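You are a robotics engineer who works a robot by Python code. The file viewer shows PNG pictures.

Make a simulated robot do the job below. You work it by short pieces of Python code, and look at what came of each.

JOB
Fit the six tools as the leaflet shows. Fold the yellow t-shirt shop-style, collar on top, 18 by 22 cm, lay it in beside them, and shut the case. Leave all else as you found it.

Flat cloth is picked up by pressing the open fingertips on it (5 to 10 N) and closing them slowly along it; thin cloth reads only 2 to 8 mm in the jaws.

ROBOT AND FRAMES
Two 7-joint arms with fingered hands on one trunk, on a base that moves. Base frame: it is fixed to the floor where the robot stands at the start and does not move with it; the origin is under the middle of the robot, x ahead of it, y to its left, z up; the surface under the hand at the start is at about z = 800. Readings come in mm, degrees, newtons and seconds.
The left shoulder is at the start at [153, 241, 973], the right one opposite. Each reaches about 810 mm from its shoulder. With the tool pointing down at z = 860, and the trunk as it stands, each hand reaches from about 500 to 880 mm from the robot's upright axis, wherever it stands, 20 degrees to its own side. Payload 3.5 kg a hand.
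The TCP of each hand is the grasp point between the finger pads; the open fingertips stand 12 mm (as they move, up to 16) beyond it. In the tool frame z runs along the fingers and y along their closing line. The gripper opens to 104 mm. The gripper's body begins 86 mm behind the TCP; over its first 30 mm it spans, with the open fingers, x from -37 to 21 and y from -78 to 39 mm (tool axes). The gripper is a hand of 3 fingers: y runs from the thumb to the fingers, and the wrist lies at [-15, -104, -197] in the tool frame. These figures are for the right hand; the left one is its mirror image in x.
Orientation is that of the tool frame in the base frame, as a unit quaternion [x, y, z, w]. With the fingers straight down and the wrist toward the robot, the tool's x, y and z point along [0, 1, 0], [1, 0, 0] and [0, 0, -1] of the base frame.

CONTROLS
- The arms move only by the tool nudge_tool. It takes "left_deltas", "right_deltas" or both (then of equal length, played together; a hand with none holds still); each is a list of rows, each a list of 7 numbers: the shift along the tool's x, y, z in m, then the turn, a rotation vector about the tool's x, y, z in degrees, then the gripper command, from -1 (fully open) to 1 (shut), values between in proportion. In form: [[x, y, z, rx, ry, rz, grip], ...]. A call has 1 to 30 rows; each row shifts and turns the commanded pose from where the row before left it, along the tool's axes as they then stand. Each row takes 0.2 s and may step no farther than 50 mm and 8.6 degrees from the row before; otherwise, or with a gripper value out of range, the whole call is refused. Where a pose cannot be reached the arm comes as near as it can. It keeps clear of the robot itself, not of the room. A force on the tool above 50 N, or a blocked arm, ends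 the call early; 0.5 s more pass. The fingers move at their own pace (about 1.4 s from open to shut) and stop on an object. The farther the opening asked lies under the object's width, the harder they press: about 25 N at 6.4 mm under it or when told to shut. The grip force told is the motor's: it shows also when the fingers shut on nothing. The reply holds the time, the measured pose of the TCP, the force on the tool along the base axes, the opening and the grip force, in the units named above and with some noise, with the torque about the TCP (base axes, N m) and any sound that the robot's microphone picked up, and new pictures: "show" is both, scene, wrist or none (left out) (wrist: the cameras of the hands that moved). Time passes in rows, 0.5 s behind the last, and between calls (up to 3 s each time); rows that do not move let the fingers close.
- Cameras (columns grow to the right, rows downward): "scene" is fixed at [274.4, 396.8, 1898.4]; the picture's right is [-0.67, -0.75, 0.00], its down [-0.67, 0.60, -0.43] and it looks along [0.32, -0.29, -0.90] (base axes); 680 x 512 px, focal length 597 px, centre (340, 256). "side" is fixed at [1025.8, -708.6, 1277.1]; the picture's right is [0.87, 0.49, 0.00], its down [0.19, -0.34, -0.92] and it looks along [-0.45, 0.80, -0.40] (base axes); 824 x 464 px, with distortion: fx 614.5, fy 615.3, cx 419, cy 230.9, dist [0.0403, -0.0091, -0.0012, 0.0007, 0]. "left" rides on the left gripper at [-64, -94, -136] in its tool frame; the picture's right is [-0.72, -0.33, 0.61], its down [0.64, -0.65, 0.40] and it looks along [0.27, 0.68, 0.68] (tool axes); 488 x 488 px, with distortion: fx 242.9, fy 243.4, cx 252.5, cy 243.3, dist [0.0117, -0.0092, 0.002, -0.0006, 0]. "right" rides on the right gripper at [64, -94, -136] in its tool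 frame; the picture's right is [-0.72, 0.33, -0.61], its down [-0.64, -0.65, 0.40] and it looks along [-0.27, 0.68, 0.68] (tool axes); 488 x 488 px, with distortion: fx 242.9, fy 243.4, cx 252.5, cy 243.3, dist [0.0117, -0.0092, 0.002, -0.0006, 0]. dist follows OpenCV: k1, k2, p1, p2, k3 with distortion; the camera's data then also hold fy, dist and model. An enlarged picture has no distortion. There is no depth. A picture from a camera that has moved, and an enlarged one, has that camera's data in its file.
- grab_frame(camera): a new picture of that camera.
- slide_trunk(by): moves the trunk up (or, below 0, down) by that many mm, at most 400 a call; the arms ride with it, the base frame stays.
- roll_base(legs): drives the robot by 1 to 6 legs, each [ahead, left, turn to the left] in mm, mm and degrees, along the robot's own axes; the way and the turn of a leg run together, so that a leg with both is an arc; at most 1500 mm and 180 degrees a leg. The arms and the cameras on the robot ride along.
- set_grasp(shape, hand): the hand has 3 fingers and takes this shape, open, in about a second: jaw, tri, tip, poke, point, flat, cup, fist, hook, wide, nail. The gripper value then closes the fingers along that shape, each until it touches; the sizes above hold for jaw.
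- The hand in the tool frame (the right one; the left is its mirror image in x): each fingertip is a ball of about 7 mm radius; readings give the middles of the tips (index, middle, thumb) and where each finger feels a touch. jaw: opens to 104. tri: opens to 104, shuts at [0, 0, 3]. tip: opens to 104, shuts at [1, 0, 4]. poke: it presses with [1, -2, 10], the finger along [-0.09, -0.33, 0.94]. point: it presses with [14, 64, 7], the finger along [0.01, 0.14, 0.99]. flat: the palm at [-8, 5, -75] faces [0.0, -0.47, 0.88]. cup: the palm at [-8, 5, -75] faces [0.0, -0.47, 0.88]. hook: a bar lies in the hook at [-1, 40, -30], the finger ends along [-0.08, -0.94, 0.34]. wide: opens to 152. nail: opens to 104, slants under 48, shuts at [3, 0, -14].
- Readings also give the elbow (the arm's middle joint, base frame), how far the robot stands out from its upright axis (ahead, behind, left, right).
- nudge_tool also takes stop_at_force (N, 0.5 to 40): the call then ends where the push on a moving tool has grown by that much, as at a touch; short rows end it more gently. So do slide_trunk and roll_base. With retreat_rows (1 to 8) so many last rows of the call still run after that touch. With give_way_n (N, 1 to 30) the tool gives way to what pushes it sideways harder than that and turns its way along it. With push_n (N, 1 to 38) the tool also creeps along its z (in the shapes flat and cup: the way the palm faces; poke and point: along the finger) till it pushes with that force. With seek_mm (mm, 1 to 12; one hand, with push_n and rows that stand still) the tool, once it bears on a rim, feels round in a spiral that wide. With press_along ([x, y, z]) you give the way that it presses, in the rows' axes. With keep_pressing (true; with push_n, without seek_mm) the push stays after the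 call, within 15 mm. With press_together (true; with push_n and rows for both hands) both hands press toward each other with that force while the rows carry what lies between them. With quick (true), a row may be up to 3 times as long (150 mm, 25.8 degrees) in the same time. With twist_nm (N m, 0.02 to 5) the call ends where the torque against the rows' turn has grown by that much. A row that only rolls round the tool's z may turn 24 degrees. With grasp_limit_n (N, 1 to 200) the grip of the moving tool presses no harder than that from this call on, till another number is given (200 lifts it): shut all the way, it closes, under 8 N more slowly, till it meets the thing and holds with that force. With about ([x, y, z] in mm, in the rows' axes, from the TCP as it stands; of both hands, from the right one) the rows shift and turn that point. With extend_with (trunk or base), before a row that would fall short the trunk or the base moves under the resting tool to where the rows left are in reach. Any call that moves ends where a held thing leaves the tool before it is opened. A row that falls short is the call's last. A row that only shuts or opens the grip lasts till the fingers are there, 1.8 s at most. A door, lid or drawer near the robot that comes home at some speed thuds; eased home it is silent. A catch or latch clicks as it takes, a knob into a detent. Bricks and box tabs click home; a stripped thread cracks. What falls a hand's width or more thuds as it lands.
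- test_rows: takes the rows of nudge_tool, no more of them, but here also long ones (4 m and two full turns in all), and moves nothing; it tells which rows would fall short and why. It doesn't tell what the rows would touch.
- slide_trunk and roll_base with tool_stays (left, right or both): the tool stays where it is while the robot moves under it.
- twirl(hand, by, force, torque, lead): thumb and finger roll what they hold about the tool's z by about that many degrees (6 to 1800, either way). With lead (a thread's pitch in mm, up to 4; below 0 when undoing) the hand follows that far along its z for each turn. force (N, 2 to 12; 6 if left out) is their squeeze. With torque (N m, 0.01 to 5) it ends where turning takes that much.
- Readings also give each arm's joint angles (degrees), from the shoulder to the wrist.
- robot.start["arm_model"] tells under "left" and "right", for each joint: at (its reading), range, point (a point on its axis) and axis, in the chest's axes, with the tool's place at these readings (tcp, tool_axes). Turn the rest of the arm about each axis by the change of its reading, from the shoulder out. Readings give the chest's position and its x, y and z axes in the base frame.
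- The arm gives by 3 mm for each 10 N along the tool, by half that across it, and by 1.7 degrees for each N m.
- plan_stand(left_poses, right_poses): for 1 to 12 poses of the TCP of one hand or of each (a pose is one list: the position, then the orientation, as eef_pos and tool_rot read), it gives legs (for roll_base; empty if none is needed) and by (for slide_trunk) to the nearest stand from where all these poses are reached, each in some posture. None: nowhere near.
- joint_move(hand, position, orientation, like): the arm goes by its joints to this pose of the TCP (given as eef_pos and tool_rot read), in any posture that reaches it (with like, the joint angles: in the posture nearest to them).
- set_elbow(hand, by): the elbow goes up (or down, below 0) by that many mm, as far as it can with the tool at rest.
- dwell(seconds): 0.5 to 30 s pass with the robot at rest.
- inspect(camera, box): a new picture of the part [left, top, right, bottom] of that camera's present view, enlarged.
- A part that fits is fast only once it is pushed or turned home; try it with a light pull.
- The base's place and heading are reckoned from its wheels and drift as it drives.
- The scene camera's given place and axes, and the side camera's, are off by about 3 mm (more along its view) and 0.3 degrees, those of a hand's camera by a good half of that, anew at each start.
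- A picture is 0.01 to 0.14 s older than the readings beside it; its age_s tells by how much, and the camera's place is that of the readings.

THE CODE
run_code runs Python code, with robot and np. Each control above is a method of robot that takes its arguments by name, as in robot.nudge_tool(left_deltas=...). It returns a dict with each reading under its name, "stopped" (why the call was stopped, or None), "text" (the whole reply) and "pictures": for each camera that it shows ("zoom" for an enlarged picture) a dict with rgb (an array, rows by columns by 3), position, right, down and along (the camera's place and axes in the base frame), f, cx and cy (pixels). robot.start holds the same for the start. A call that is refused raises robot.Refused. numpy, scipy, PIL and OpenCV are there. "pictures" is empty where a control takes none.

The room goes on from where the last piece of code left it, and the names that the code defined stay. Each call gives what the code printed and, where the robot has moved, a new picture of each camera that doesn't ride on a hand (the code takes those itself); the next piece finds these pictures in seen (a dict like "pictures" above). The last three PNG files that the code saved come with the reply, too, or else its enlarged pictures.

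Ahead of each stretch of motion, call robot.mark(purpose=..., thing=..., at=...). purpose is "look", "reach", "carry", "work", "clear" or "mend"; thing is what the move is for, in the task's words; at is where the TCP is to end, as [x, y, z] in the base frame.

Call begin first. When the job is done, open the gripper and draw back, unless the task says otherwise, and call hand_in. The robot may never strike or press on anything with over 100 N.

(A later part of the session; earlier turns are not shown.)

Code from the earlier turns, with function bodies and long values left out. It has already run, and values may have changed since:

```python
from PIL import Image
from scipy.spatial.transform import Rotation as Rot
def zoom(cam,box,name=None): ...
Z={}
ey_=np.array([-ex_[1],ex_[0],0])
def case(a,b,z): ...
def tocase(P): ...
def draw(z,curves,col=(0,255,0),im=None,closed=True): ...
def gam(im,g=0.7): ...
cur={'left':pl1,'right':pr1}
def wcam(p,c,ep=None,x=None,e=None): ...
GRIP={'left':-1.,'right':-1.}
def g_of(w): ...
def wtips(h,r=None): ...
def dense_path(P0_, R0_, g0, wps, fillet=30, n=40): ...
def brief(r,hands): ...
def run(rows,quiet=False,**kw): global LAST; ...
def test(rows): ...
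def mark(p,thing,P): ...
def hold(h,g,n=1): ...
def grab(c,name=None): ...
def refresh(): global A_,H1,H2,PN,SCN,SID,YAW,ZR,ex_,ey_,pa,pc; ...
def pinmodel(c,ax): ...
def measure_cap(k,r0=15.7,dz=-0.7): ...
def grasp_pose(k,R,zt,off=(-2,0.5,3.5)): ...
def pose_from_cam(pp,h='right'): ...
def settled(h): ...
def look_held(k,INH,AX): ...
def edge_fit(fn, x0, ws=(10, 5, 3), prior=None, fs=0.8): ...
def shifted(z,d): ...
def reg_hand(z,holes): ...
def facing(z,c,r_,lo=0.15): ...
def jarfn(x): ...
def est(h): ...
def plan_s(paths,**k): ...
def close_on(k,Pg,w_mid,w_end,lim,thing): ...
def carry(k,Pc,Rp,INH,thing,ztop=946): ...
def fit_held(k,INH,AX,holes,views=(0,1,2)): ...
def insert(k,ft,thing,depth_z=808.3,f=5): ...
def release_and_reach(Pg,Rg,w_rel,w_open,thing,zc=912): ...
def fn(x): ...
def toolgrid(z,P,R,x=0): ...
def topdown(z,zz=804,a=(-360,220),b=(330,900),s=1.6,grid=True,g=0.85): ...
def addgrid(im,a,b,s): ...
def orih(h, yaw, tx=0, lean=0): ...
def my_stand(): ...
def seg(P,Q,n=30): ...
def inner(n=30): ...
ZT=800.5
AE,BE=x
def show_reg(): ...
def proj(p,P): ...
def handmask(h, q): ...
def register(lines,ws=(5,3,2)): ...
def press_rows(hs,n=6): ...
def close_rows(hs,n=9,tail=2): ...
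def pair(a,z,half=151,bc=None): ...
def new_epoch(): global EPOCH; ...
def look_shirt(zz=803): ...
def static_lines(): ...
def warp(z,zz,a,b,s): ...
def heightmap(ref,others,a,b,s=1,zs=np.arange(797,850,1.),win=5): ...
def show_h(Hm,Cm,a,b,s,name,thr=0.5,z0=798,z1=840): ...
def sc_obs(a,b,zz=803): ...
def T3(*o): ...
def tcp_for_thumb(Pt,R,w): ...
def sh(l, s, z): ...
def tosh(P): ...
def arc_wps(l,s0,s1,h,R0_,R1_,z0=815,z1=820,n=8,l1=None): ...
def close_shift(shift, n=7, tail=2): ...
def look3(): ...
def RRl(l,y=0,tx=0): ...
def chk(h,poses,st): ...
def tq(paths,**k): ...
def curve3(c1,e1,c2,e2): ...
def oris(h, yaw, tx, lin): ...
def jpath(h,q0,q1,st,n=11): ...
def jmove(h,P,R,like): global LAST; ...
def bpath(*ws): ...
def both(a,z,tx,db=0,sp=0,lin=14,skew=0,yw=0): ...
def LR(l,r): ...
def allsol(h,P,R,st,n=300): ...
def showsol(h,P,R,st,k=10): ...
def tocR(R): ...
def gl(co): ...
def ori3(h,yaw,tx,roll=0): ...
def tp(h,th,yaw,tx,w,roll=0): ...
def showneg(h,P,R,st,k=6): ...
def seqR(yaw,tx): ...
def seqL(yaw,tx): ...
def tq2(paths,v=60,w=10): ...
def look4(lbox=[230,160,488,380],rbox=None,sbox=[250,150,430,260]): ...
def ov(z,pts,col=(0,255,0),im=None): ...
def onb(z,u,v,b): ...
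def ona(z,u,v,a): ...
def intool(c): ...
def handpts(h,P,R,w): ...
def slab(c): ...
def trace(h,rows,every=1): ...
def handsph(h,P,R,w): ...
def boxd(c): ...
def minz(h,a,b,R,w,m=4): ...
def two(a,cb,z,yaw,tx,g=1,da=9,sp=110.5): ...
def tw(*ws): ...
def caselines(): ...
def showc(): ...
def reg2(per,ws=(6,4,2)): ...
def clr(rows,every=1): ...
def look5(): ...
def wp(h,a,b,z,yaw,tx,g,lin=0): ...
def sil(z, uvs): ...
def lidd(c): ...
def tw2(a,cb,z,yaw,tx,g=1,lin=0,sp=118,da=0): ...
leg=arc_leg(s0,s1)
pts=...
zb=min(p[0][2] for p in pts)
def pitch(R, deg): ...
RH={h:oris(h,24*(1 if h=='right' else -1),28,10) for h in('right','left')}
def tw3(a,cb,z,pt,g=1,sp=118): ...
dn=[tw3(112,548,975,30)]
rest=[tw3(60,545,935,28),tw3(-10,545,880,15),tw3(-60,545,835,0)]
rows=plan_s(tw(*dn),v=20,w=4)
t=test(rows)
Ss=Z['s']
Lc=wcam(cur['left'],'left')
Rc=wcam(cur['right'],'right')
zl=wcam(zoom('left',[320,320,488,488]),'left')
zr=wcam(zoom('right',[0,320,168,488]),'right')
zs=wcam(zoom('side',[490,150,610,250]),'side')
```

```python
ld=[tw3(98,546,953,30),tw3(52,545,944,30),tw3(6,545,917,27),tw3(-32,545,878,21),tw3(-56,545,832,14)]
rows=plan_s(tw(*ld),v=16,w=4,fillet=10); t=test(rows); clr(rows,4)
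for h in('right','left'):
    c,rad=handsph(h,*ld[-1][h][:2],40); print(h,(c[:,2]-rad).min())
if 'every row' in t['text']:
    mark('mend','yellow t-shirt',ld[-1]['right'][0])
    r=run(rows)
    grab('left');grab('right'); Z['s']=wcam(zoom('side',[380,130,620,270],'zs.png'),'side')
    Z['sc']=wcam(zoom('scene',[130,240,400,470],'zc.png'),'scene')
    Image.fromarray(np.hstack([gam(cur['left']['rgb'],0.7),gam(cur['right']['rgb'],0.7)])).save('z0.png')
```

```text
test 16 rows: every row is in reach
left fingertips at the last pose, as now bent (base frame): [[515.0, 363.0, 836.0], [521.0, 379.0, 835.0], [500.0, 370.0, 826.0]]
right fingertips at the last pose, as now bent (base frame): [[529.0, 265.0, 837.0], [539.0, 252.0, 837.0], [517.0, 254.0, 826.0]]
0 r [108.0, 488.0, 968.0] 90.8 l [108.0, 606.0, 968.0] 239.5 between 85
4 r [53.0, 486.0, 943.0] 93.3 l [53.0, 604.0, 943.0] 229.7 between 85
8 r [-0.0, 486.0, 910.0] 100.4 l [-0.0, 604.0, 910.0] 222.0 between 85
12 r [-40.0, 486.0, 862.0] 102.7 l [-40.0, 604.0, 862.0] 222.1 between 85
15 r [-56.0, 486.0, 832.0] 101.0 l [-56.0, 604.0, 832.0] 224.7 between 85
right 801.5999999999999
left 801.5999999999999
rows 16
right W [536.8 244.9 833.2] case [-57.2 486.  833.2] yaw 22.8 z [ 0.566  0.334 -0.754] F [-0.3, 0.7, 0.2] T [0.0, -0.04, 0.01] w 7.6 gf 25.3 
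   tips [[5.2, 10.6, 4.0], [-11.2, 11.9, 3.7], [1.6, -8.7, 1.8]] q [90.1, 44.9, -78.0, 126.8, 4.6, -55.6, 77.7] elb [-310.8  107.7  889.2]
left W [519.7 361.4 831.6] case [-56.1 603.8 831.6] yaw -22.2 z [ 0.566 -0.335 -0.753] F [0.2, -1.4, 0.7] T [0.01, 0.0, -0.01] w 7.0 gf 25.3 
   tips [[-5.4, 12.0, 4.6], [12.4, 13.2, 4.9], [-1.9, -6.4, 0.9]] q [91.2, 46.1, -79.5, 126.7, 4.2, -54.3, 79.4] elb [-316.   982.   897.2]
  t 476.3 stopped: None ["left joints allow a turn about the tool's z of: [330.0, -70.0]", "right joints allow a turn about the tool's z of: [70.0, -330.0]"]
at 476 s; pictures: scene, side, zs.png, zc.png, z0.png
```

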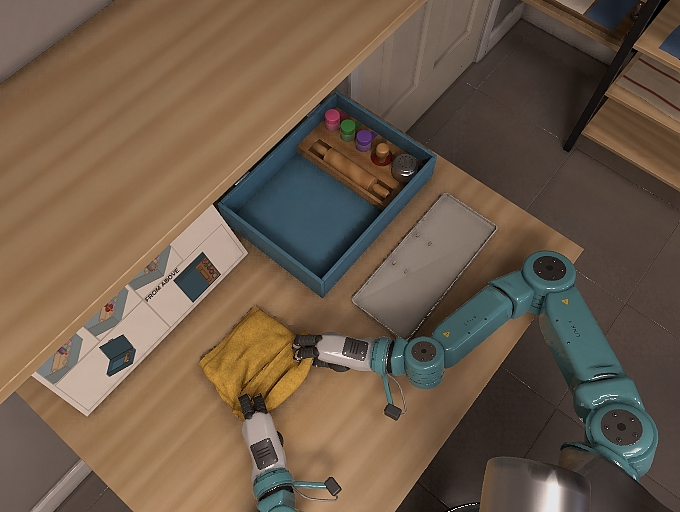

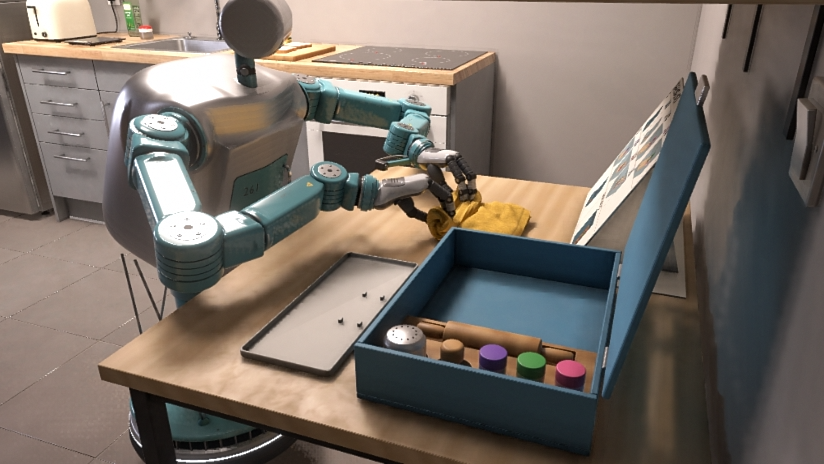

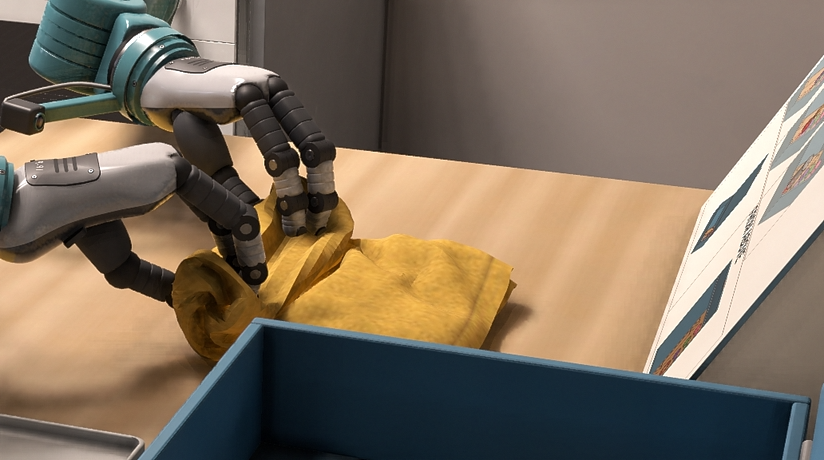

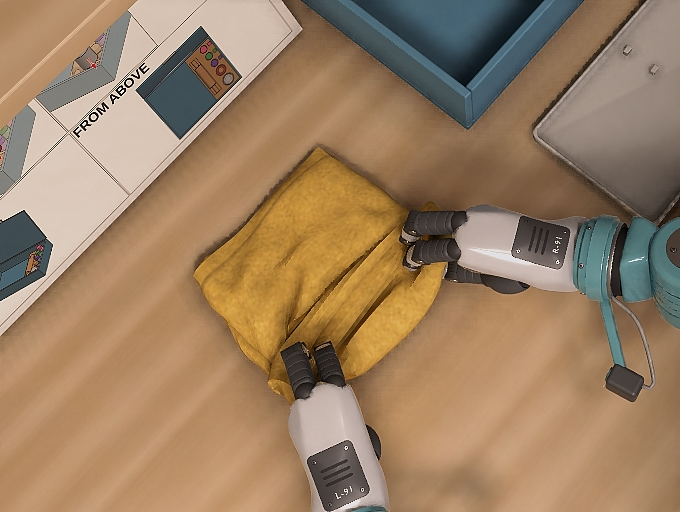

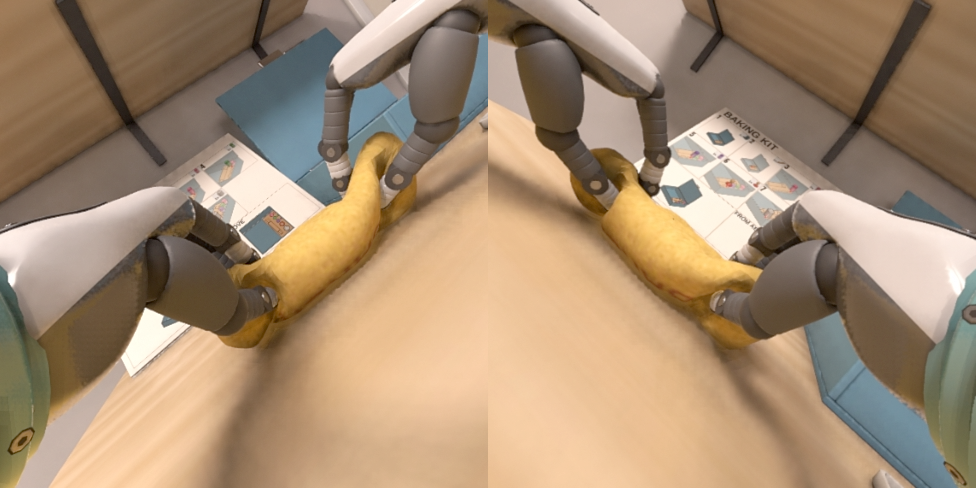

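```python
rl=[tw3(-62,545,836,10,g_of(36)),tw3(-88,545,868,2,g_of(50)),tw2(-30,545,935,30,14,g_of(50),lin=8,sp=150)]
rows=plan_s(tw(*rl),v=16,w=5,fillet=12); t=test(rows)
def look6(sbox=[380,130,620,270],cbox=[110,240,400,500],a=(-200,200),b=(400,700),zz=815):
    grab('left');grab('right'); Z['l']=wcam(cur['left'],'left'); Z['r']=wcam(cur['right'],'right')
    Z['s']=wcam(zoom('side',sbox,'zs.png'),'side'); Z['sc']=wcam(zoom('scene',cbox),'scene')
    Image.fromarray(topdown(Z['sc'],zz,a=a,b=b,s=2)).save('zc.png')
    Image.fromarray(np.hstack([gam(cur['left']['rgb'],0.8),gam(cur['right']['rgb'],0.8)])).save('z0.png')
if 'every row' in t['text']:
    mark('clear','yellow t-shirt',rl[-1]['right'][0])
    r=run(rows); look6()
```

```text
test 12 rows: every row is in reach
left fingertips at the last pose, as now bent (base frame): [[538.0, 383.0, 934.0], [545.0, 398.0, 931.0], [522.0, 393.0, 932.0]]
right fingertips at the last pose, as now bent (base frame): [[557.0, 253.0, 934.0], [568.0, 242.0, 932.0], [544.0, 240.0, 931.0]]
rows 12
right W [565.7 234.2 934.2] case [-30.3 471.  934.2] yaw 27.4 z [ 0.141  0.237 -0.961] F [-0.5, -0.2, 0.4] T [-0.01, -0.03, -0.01] w 47.5 gf 0.1 
   tips [[6.2, 32.0, 4.0], [-10.7, 31.9, 4.1], [0.5, -32.8, 3.1]] q [117.0, 37.8, -72.6, 100.5, 73.2, -64.0, 40.8] elb [-274.8  138.1 1000.6]
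left W [542.6 382.2 933.7] case [-30.3 620.8 933.7] yaw -27.7 z [ 0.146 -0.239 -0.96 ] F [0.0, 0.3, -1.0] T [0.0, -0.01, -0.02] w 48.7 gf 0.1 
   tips [[-6.1, 32.6, 3.1], [11.3, 32.6, 4.5], [0.7, -33.2, 2.5]] q [118.7, 39.0, -75.0, 100.6, 74.8, -61.8, 40.1] elb [-283.7  946.4 1007.6]
  t 479.2 stopped: None ["left joints allow a turn about the tool's z of: [100.0, -140.0]", "right joints allow a turn about the tool's z of: [140.0, -100.0]"]
at 479 s; pictures: scene, side, zs.png, zc.png, z0.png
```

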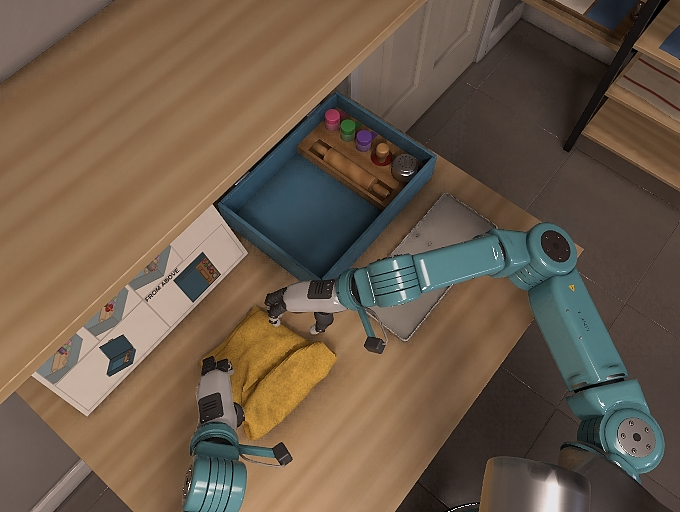

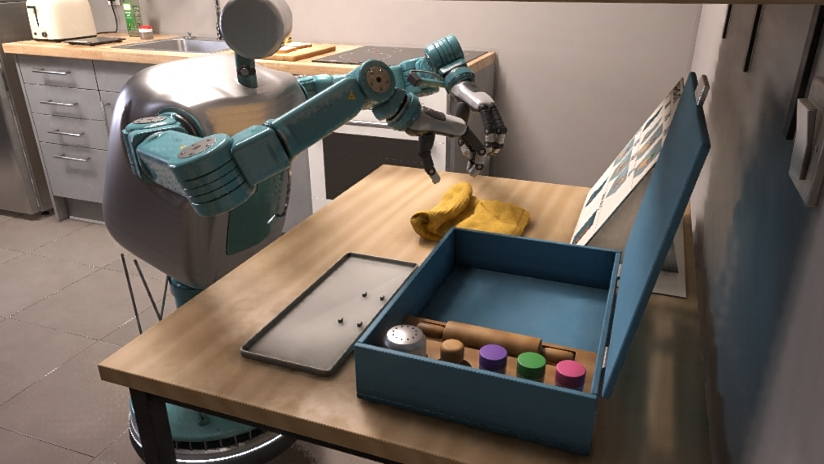

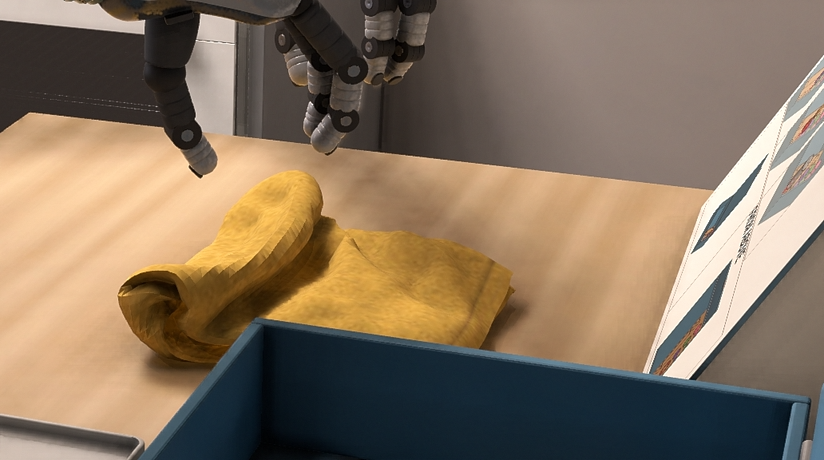

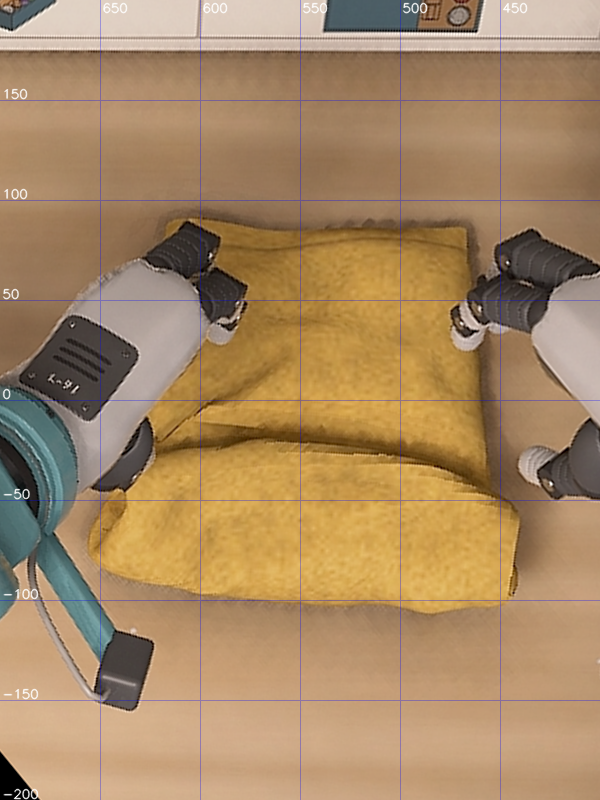

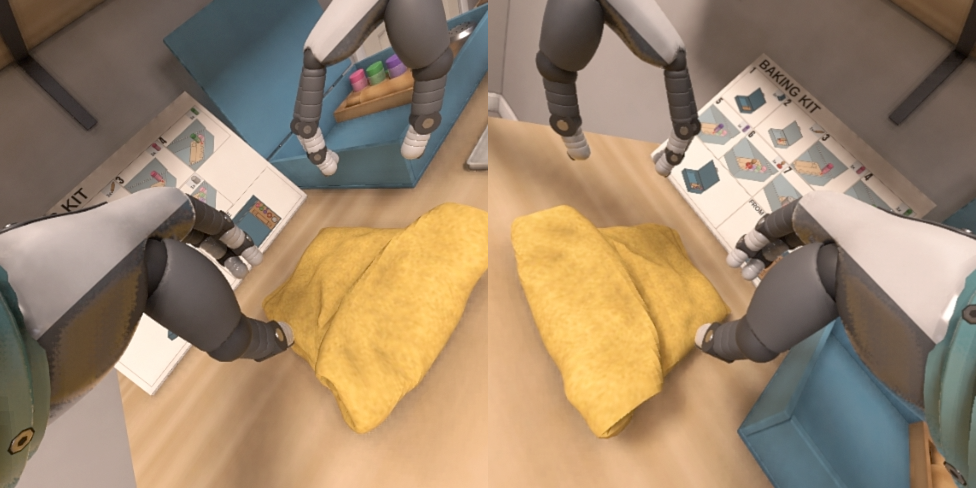

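```python
zs=wcam(zoom('side',[460,190,545,240]),'side'); Image.fromarray(gam(zs['rgb'],0.6)).save('a2.png')
zl=wcam(zoom('left',[255,205,415,365]),'left'); zr=wcam(zoom('right',[100,205,260,365]),'right')
Image.fromarray(np.hstack([gam(zl['rgb'],0.7),gam(zr['rgb'],0.7)])).save('a1.png')
```

```text
at 479 s; pictures: a2.png, a1.png
```

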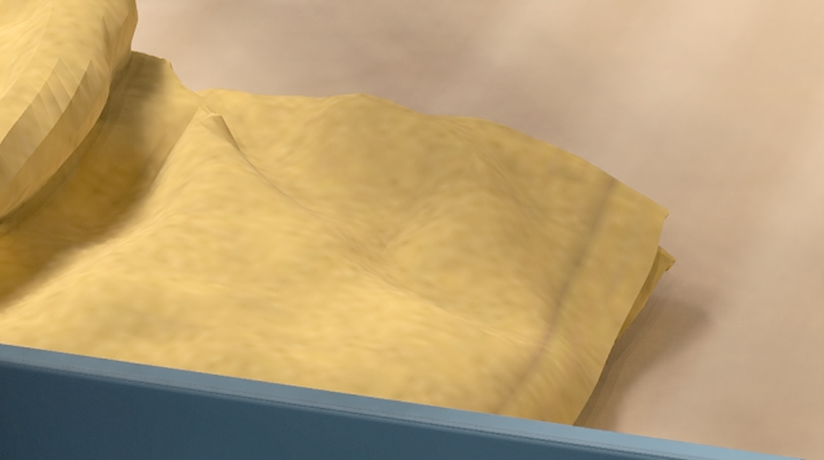

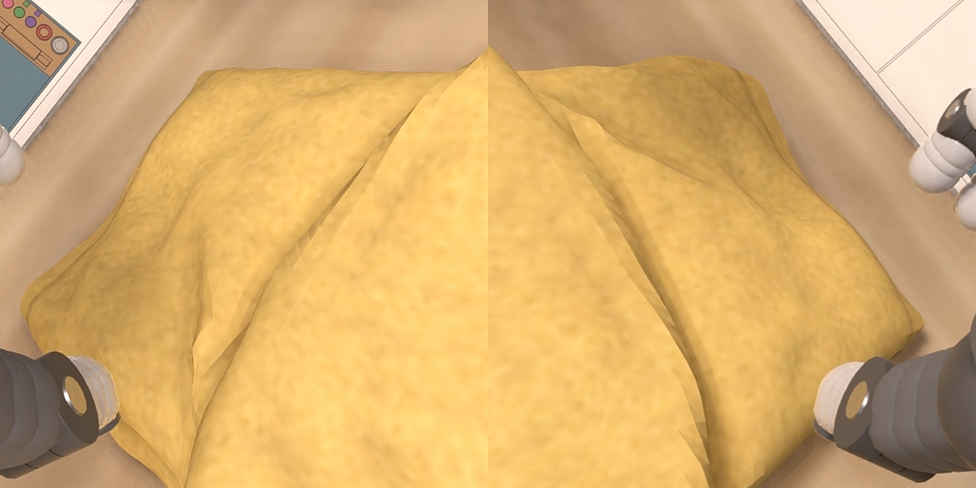

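```python
per={'right':[seg(case(181,400,801.5),case(181.2,470,801.5)),seg(case(181.2,600,801.5),case(181.5,805,801.5)),seg(case(5,368.3,800.8),case(150,368.3,800.8)),seg(case(-250,BE,ZT),case(150,BE,ZT)),seg(case(2,369,873.7),case(200,369,873.7))],
     'left':[seg(case(181,400,801.5),case(181.2,490,801.5)),seg(case(181.2,660,801.5),case(181.5,805,801.5)),seg(case(5,368.3,800.8),case(150,368.3,800.8)),seg(case(-50,BE,ZT),case(150,BE,ZT))]}
reg2(per,ws=(8,5,3,2)); print(my_stand())
ims=[]
for h in['left','right']:
    q=wcam(cur[h],h); ims.append(draw(q,per[h],im=q['rgb'].copy(),closed=False))
Image.fromarray(np.hstack(ims)).save('a1.png')
zl=wcam(zoom('left',[255,205,415,365]),'left'); zr=wcam(zoom('right',[100,205,260,365]),'right'); zc=wcam(zoom('scene',[185,290,345,410]),'scene'); zs=wcam(zoom('side',[460,190,545,240]),'side')
A_B=dict(a=(-40,110),b=(440,650))
Hm,Cm=heightmap(zl,[zr,zc],s=2,zs=np.arange(800,860,1.),win=4,**A_B); show_h(Hm,Cm,s=2,name='a2.png',thr=0.4,z0=800,z1=850,**A_B)
print('hem R corner',T3((zl,205,71),(zr,435,327)),'hem L corner',T3((zl,22,305),(zr,262,76)),T3((zr,262,76),(zs,668,213)))
```

```text
{('right', 0): 0, ('right', 1): 28, ('right', 2): 20, ('right', 3): 13, ('right', 4): 15, ('left', 0): 28, ('left', 1): 12, ('left', 2): 28, ('left', 3): 7}
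epoch 10 [12.7   0.89  0.56 -1.12] change [-2.3  8.4 -9.2]
(np.float64(-688.5), np.float64(551.6), np.float64(-0.7535114791082833))
hem R corner (array([ 83.1, 464. , 810.9]), [1.3, 1.3]) hem L corner (array([ 85.9, 610.7, 816.3]), [0.3, 0.3]) (array([ 86.5, 611.3, 817.1]), [1.4, 1.4])
at 479 s; pictures: a1.png, a2.png
```

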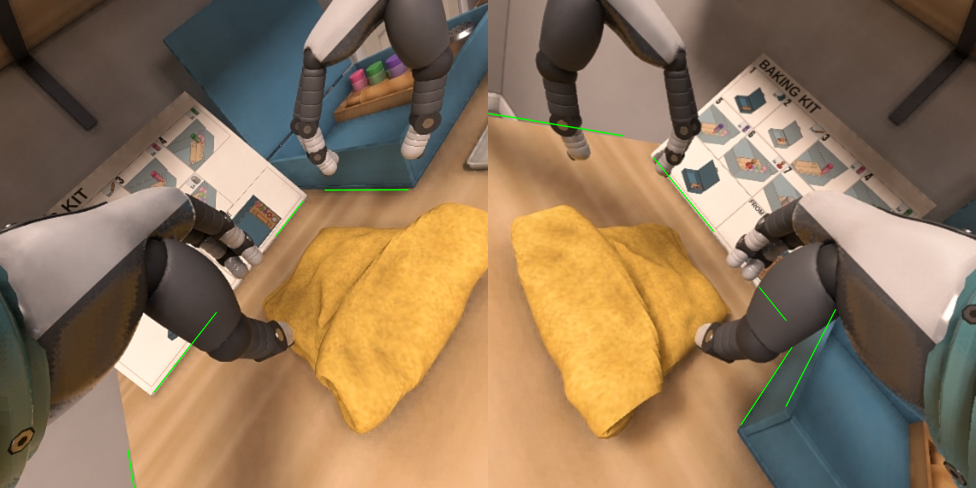

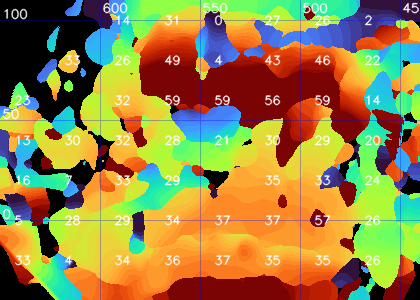

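```python
W_=g_of(30)
hR=[wp('right',55,482,880,26,0,g_of(36),8),wp('right',77,484,845,25,-8,W_,8),wp('right',77,484,819,25,-9,W_,8)]
hL=[wp('left',55,600,880,26,0,g_of(36),8),wp('left',80,593,845,25,-8,W_,8),wp('left',80,593,819,25,-9,W_,8)]
rows=plan_s({'right':hR,'left':hL},v=22,w=6,fillet=20); t=test(rows); clr(rows,3)
for h,p in[('right',hR[-1]),('left',hL[-1])]:
    c,rad=handsph(h,p[0],p[1],30); print(h,c[[0,5,10]].round().tolist())
if 'every row' in t['text']:
    mark('mend','yellow t-shirt',hR[-1][0])
    r=run(rows); look6(sbox=[440,150,600,250])
```

```text
test 10 rows: every row is in reach
left fingertips at the last pose, as now bent (base frame): [[669.0, 371.0, 811.0], [673.0, 388.0, 809.0], [609.0, 395.0, 821.0]]
right fingertips at the last pose, as now bent (base frame): [[677.0, 300.0, 812.0], [686.0, 287.0, 809.0], [629.0, 257.0, 822.0]]
0 r [-23.0, 470.0, 928.0] 103.0 l [-21.0, 616.0, 929.0] 227.5 between 85
3 r [27.0, 478.0, 897.0] 88.3 l [28.0, 606.0, 898.0] 211.4 between 64
6 r [68.0, 483.0, 859.0] 86.7 l [70.0, 596.0, 859.0] 194.1 between 46
9 r [77.0, 484.0, 819.0] 74.2 l [80.0, 593.0, 819.0] 190.1 between 41
right [[53.0, 473.0, 819.0], [90.0, 499.0, 813.0], [98.0, 481.0, 810.0]]
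left [[56.0, 604.0, 819.0], [93.0, 578.0, 813.0], [102.0, 596.0, 810.0]]
rows 10
right W [669.3 262.5 819.3] case [ 76.5 483.1 819.3] yaw 26.5 z [-0.203  0.061 -0.977] F [-0.4, 1.1, -0.5] T [-0.01, 0.02, 0.0] w 28.0 gf 0.1 
   tips [[6.1, 22.4, 3.8], [-11.6, 22.0, 4.0], [0.7, -22.4, 3.2]] q [114.4, 0.4, -74.9, 25.1, 85.9, -70.7, -0.8] elb [-234.5  328.8  990.1]
left W [656.2 371.7 818.2] case [ 80.3 593.  818.2] yaw -26.5 z [-0.199 -0.057 -0.978] F [0.0, -0.3, -0.2] T [0.0, -0.01, -0.01] w 29.9 gf 0.1 
   tips [[-6.4, 21.8, 3.6], [10.8, 21.8, 3.4], [-0.5, -23.0, 2.7]] q [115.0, -0.5, -77.0, 23.7, 87.1, -69.7, 0.4] elb [-231.   754.1  992.5]
  t 482.1 stopped: None ["left joints allow a turn about the tool's z of: [0.0, -40.0]", "right joints allow a turn about the tool's z of: [40.0, 0.0]"]
at 482 s; pictures: scene, side, zs.png, zc.png, z0.png
```

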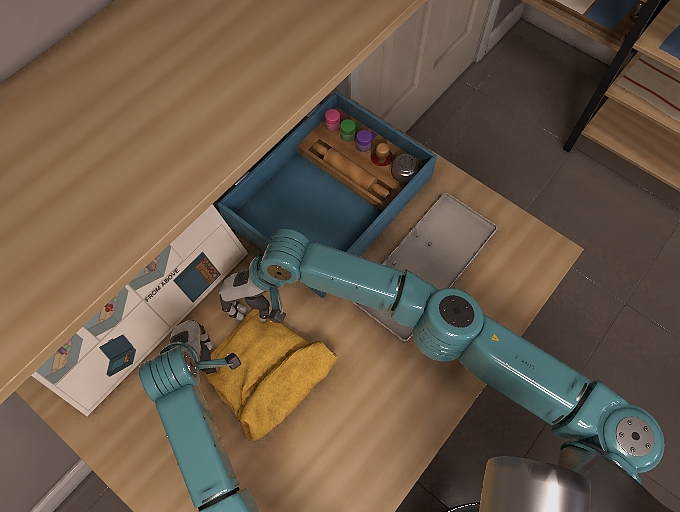

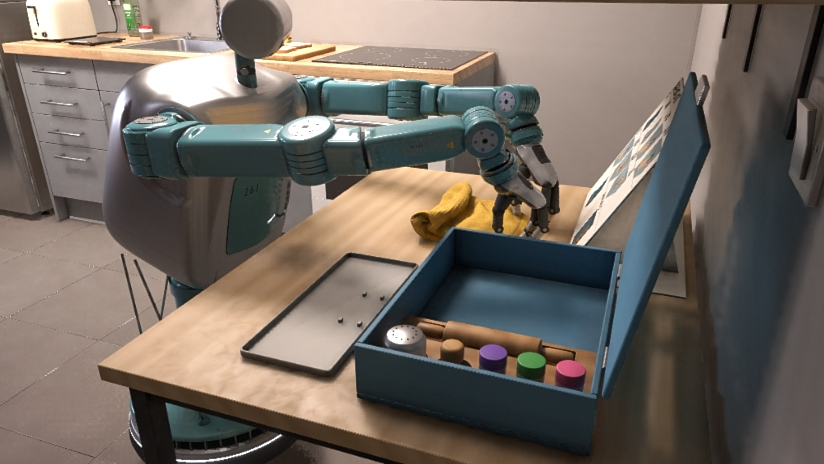

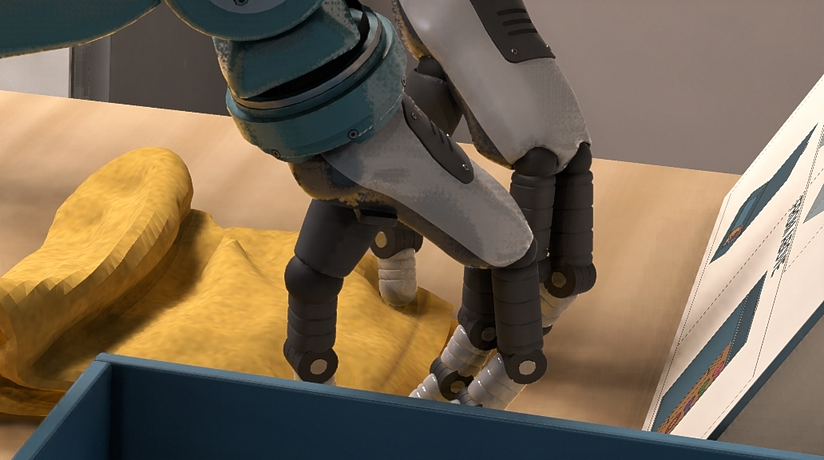

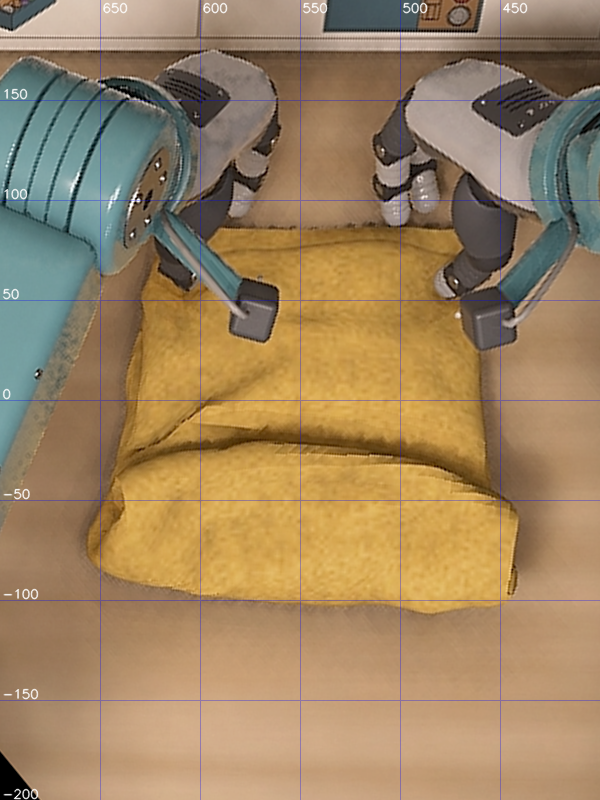

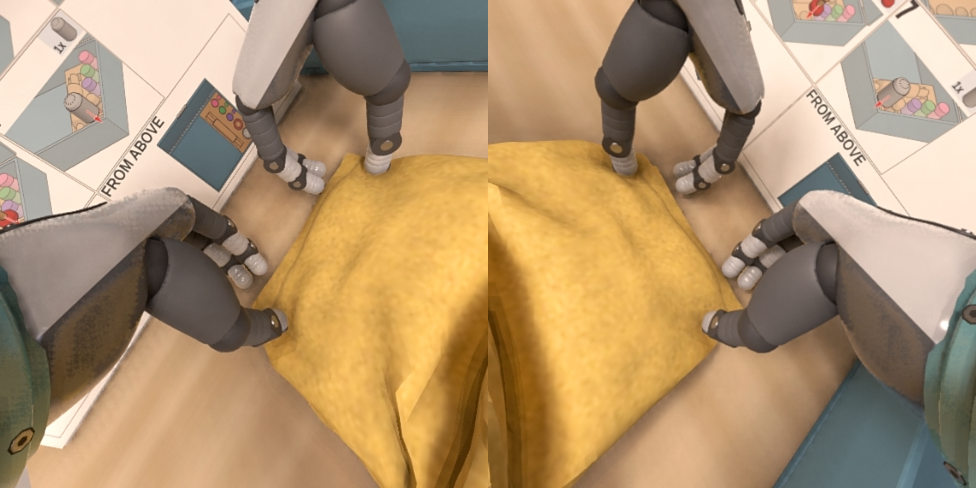

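```python
rows=close_shift({'right':-10,'left':-10},n=5,tail=3)
for k_2 in rows: rows[k_2]=[[0,0,0.002,0,0,0,GRIP['right']]]+rows[k_2]
r=run(rows)
pR=tocase(est('right')[0]); pL=tocase(est('left')[0]); print(pR,pL)
upp={'right':[wp('right',pR[0]-25,pR[1],868,25,-5,1,8)],'left':[wp('left',pL[0]-25,pL[1],868,25,-5,1,8)]}
rows=plan_s(upp,v=14,w=3)
mark('mend','yellow t-shirt',upp['right'][0][0])
r=run(rows); look6(sbox=[440,150,600,250])
```

```text
rows 9
right W [659.7 257.4 818.4] case [ 66.2 479.5 818.4] yaw 26.4 z [-0.201  0.06  -0.978] F [0.5, 0.2, 0.5] T [0.02, 0.04, -0.01] w 5.9 gf 25.4 
   tips [[9.3, 8.8, 3.5], [-10.6, 6.7, 1.1], [0.6, 1.0, -0.9]] q [113.3, 6.0, -75.5, 36.4, 84.7, -71.1, 5.2] elb [-231.3  302.1  983.5]
left W [647.1 373.7 819.5] case [ 71.6 596.3 819.5] yaw -26.5 z [-0.196 -0.058 -0.979] F [-0.7, -0.1, 0.1] T [0.01, -0.01, -0.03] w 0.0 gf 25.4 
   tips [[-8.0, 3.2, 4.2], [10.5, 0.1, 2.7], [0.8, -3.4, 2.8]] q [114.0, 5.4, -77.8, 35.6, 85.7, -70.0, 6.8] elb [-229.1  783.8  989. ]
  t 484.4 stopped: None ['left_mean force: [0.3, -0.36, 0.0]', 'right_mean force: [-0.02, 0.44, -0.2]', "left joints allow a turn about the tool's z of: [10.0, -50.0]", "right joints allow a turn about the tool's z of: [50.0, -10.0]"]
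[ 66.7 479.2 818.8] [ 72.3 596.8 819.9]
rows 6
right W [636.4 252.8 869.3] case [ 42.5 478.5 869.3] yaw 25.9 z [-0.142  0.09  -0.986] F [-0.8, -0.7, 0.1] T [-0.01, -0.02, 0.0] w 0.0 gf 24.9 
   tips [[9.8, 7.5, 3.7], [-11.1, 4.1, 0.5], [-2.5, 4.8, -0.7]] q [116.6, 15.7, -77.1, 57.0, 84.5, -71.6, 17.7] elb [-241.7  248.6 1003.2]
left W [622.2 372.3 868.4] case [ 46.8 598.7 868.4] yaw -25.3 z [-0.146 -0.085 -0.986] F [0.1, 0.2, -0.5] T [-0.02, -0.05, -0.01] w 0.0 gf 25.5 
   tips [[-3.7, 4.1, 4.2], [12.7, 2.0, 2.5], [3.3, 0.1, 0.8]] q [118.2, 14.8, -80.6, 55.6, 86.2, -70.3, 19.8] elb [-232.3  836.  1014.4]
  t 487.0 stopped: None ["left joints allow a turn about the tool's z of: [30.0, -70.0]", "right joints allow a turn about the tool's z of: [70.0, -30.0]"]
at 489 s; pictures: scene, side, zs.png, zc.png, z0.png
```

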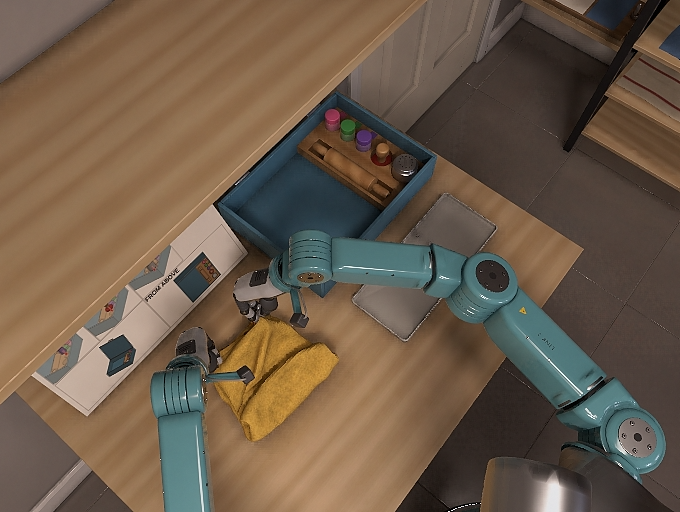

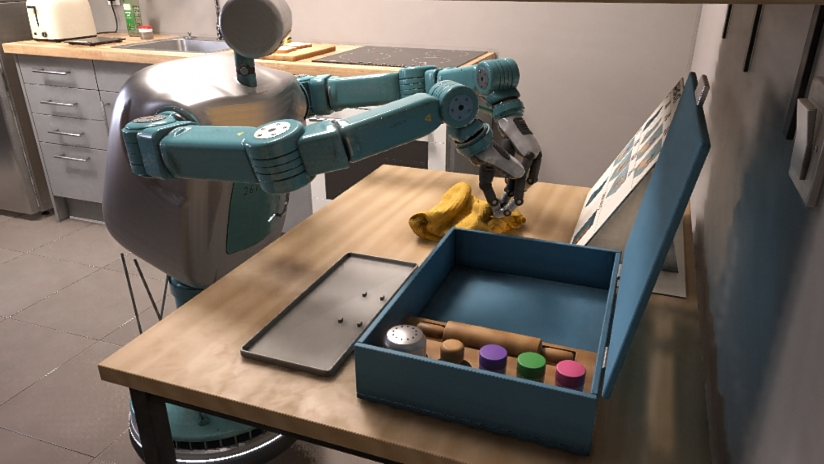

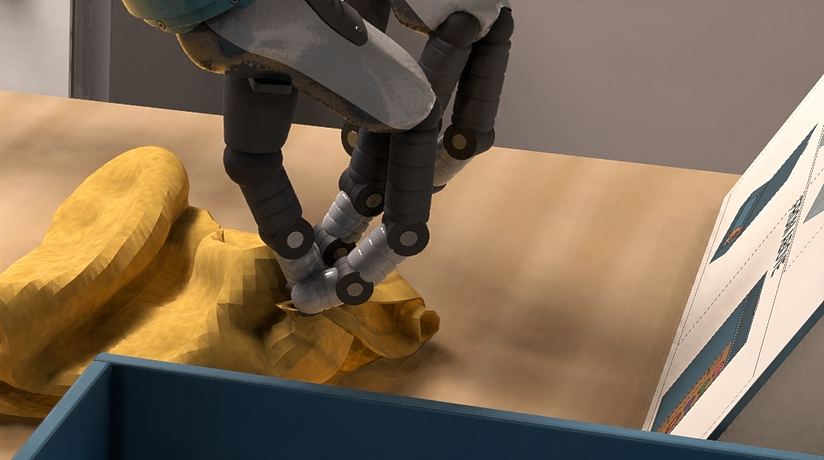

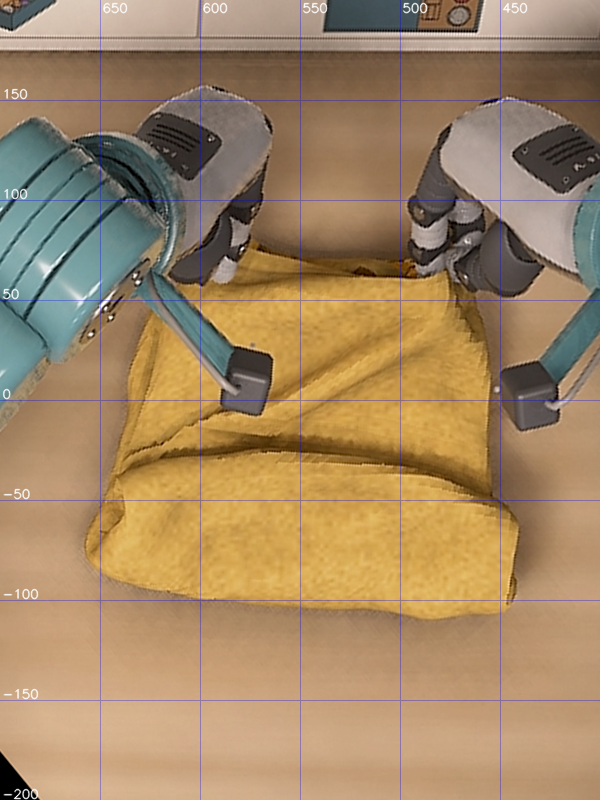

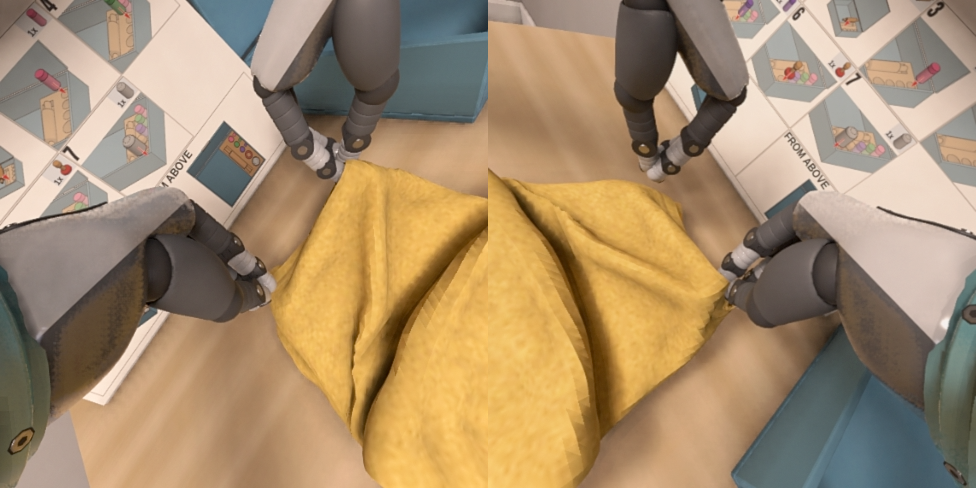

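```python
zr=wcam(zoom('right',[120,140,290,310]),'right'); zl=wcam(zoom('left',[300,120,400,220]),'left')
Image.fromarray(np.hstack([gam(zl['rgb'],0.7),gam(zr['rgb'],0.7)])).save('a1.png')
zs=wcam(zoom('side',[470,190,545,240]),'side'); Image.fromarray(gam(zs['rgb'],0.55)).save('a2.png')
zc=wcam(zoom('scene',[200,290,300,380]),'scene'); Image.fromarray(gam(zc['rgb'],0.7)).save('a3.png')
```

```text
at 492 s; pictures: a1.png, a2.png, a3.png
```

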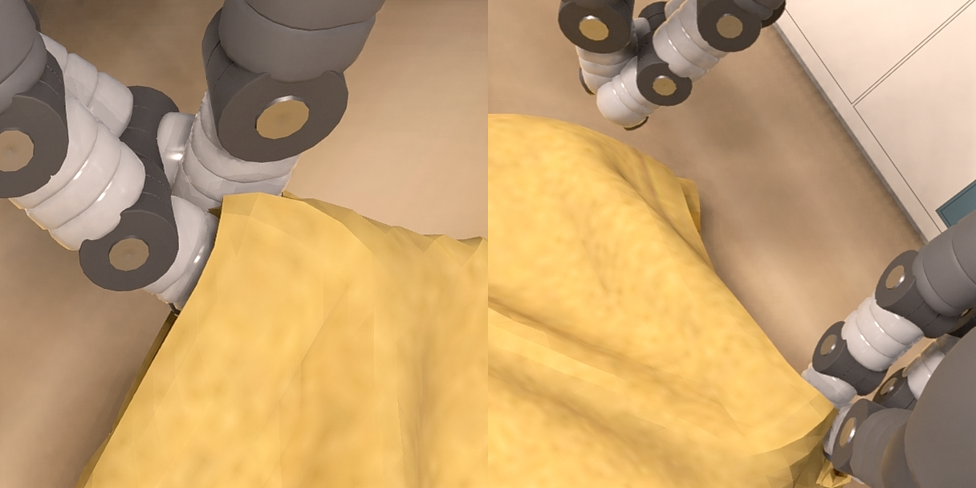

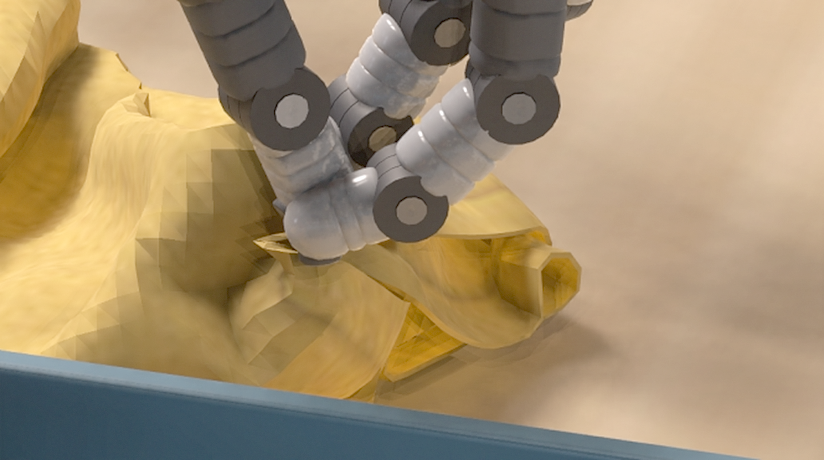

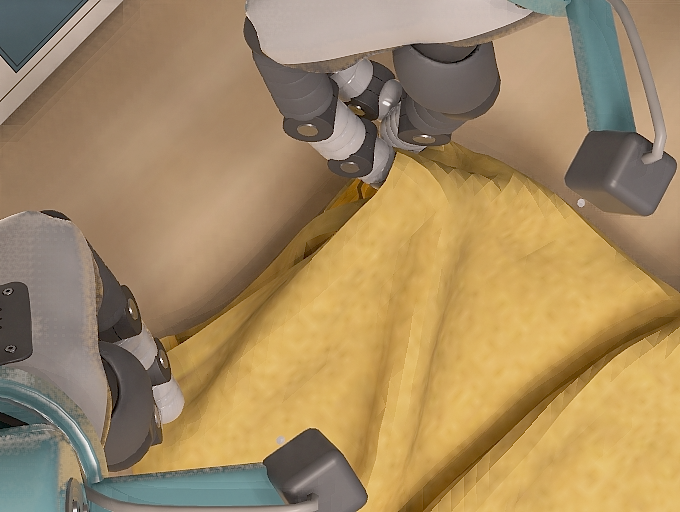

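```python
print('L corner',T3((zr,208,181),(zs,548,235)),T3((zr,190,178),(zs,520,205)))
print('loop',T3((zr,212,215),(zs,580,270)))
for uv in[(548,235),(580,270),(535,340),(490,348),(460,345),(410,305),(385,378)]: print(uv,[onb(zs,*uv,b)[[0,2]].tolist() for b in(520,560,600)])
print('hem edge mid',T3((zr,270,340),(zc,290,265)))
print([tocase(p) for p in wtips('right')])
```

```text
L corner (array([ 77.7, 579.3, 824.3]), [0.3, 0.3]) (array([ 70.3, 580.7, 829. ]), [0.6, 0.6])
loop (array([ 82. , 573.6, 815.9]), [4.7, 4.7])
(548, 235) [[88.1, 848.1], [80.9, 831.9], [73.7, 815.6]]
(580, 270) [[95.0, 841.5], [88.1, 825.0], [81.1, 808.5]]
(535, 340) [[87.0, 825.1], [79.7, 808.0], [72.5, 790.8]]
(490, 348) [[78.0, 822.0], [70.4, 804.8], [62.8, 787.5]]
(460, 345) [[71.8, 821.7], [64.0, 804.5], [56.2, 787.2]]
(410, 305) [[61.1, 829.0], [52.9, 812.0], [44.6, 795.0]]
(385, 378) [[56.9, 812.2], [48.5, 794.6], [40.1, 776.9]]
hem edge mid (array([ 71.7, 525.3, 805.1]), [4.1, 4.1])
[array([ 44.6, 490.9, 866.3]), array([ 50.8, 470.4, 866.8]), array([ 47.9, 478.3, 869.2])]
at 492 s; pictures: none, as the robot has not moved
```

```python
hL=[wp('left',62,590,862,25,-10,g_of(38),6),wp('left',67,586,840,25,-12,g_of(42),6),wp('left',67,586,824,25,-12,g_of(42),6)]
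rows=plan_s({'left':hL},v=12,w=4,fillet=8); t=test(rows)
c,rad=handsph('left',hL[-1][0],hL[-1][1],42); c2,rad2=handsph('right',*est('right'),0); print(c[[0,5,10]].round().tolist(),'between',(np.linalg.norm(c[:,None]-c2[None],axis=2)-rad[:,None]-rad2[None]).min())
if 'every row' in t['text']:
    mark('mend','yellow t-shirt',hL[-1][0])
    r=run(rows)
    zr=wcam(zoom('right',[110,130,280,300]),'right'); zl=wcam(zoom('left',[190,200,360,370]),'left')
    Image.fromarray(np.hstack([gam(zl['rgb'],0.7),gam(zr['rgb'],0.7)])).save('a1.png')
    zs=wcam(zoom('side',[470,190,545,240]),'side'); Image.fromarray(gam(zs['rgb'],0.55)).save('a2.png')
```

```text
test 7 rows: every row is in reach
left fingertips at the last pose, as now bent (base frame): [[629.0, 367.0, 819.0], [631.0, 385.0, 818.0], [629.0, 376.0, 821.0]]
[[38.0, 600.0, 827.0], [85.0, 569.0, 816.0], [94.0, 587.0, 814.0]] between 52.00310338185527
rows 7
left W [643.4 361.1 823.7] case [ 66.1 584.4 823.7] yaw -26.3 z [-0.227 -0.005 -0.974] F [0.4, 0.1, 0.8] T [-0.01, 0.01, 0.0] w 40.0 gf 0.0 
   tips [[-6.3, 28.1, 4.1], [10.7, 28.1, 4.1], [-0.3, -28.3, 3.1]] q [116.2, -1.3, -80.2, 26.1, 87.4, -72.6, 4.0] elb [-233.8  747.9 1000. ]
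  t 497.2 stopped: None ["left joints allow a turn about the tool's z of: [0.0, -40.0]"]
at 497 s; pictures: scene, side, a1.png, a2.png
```

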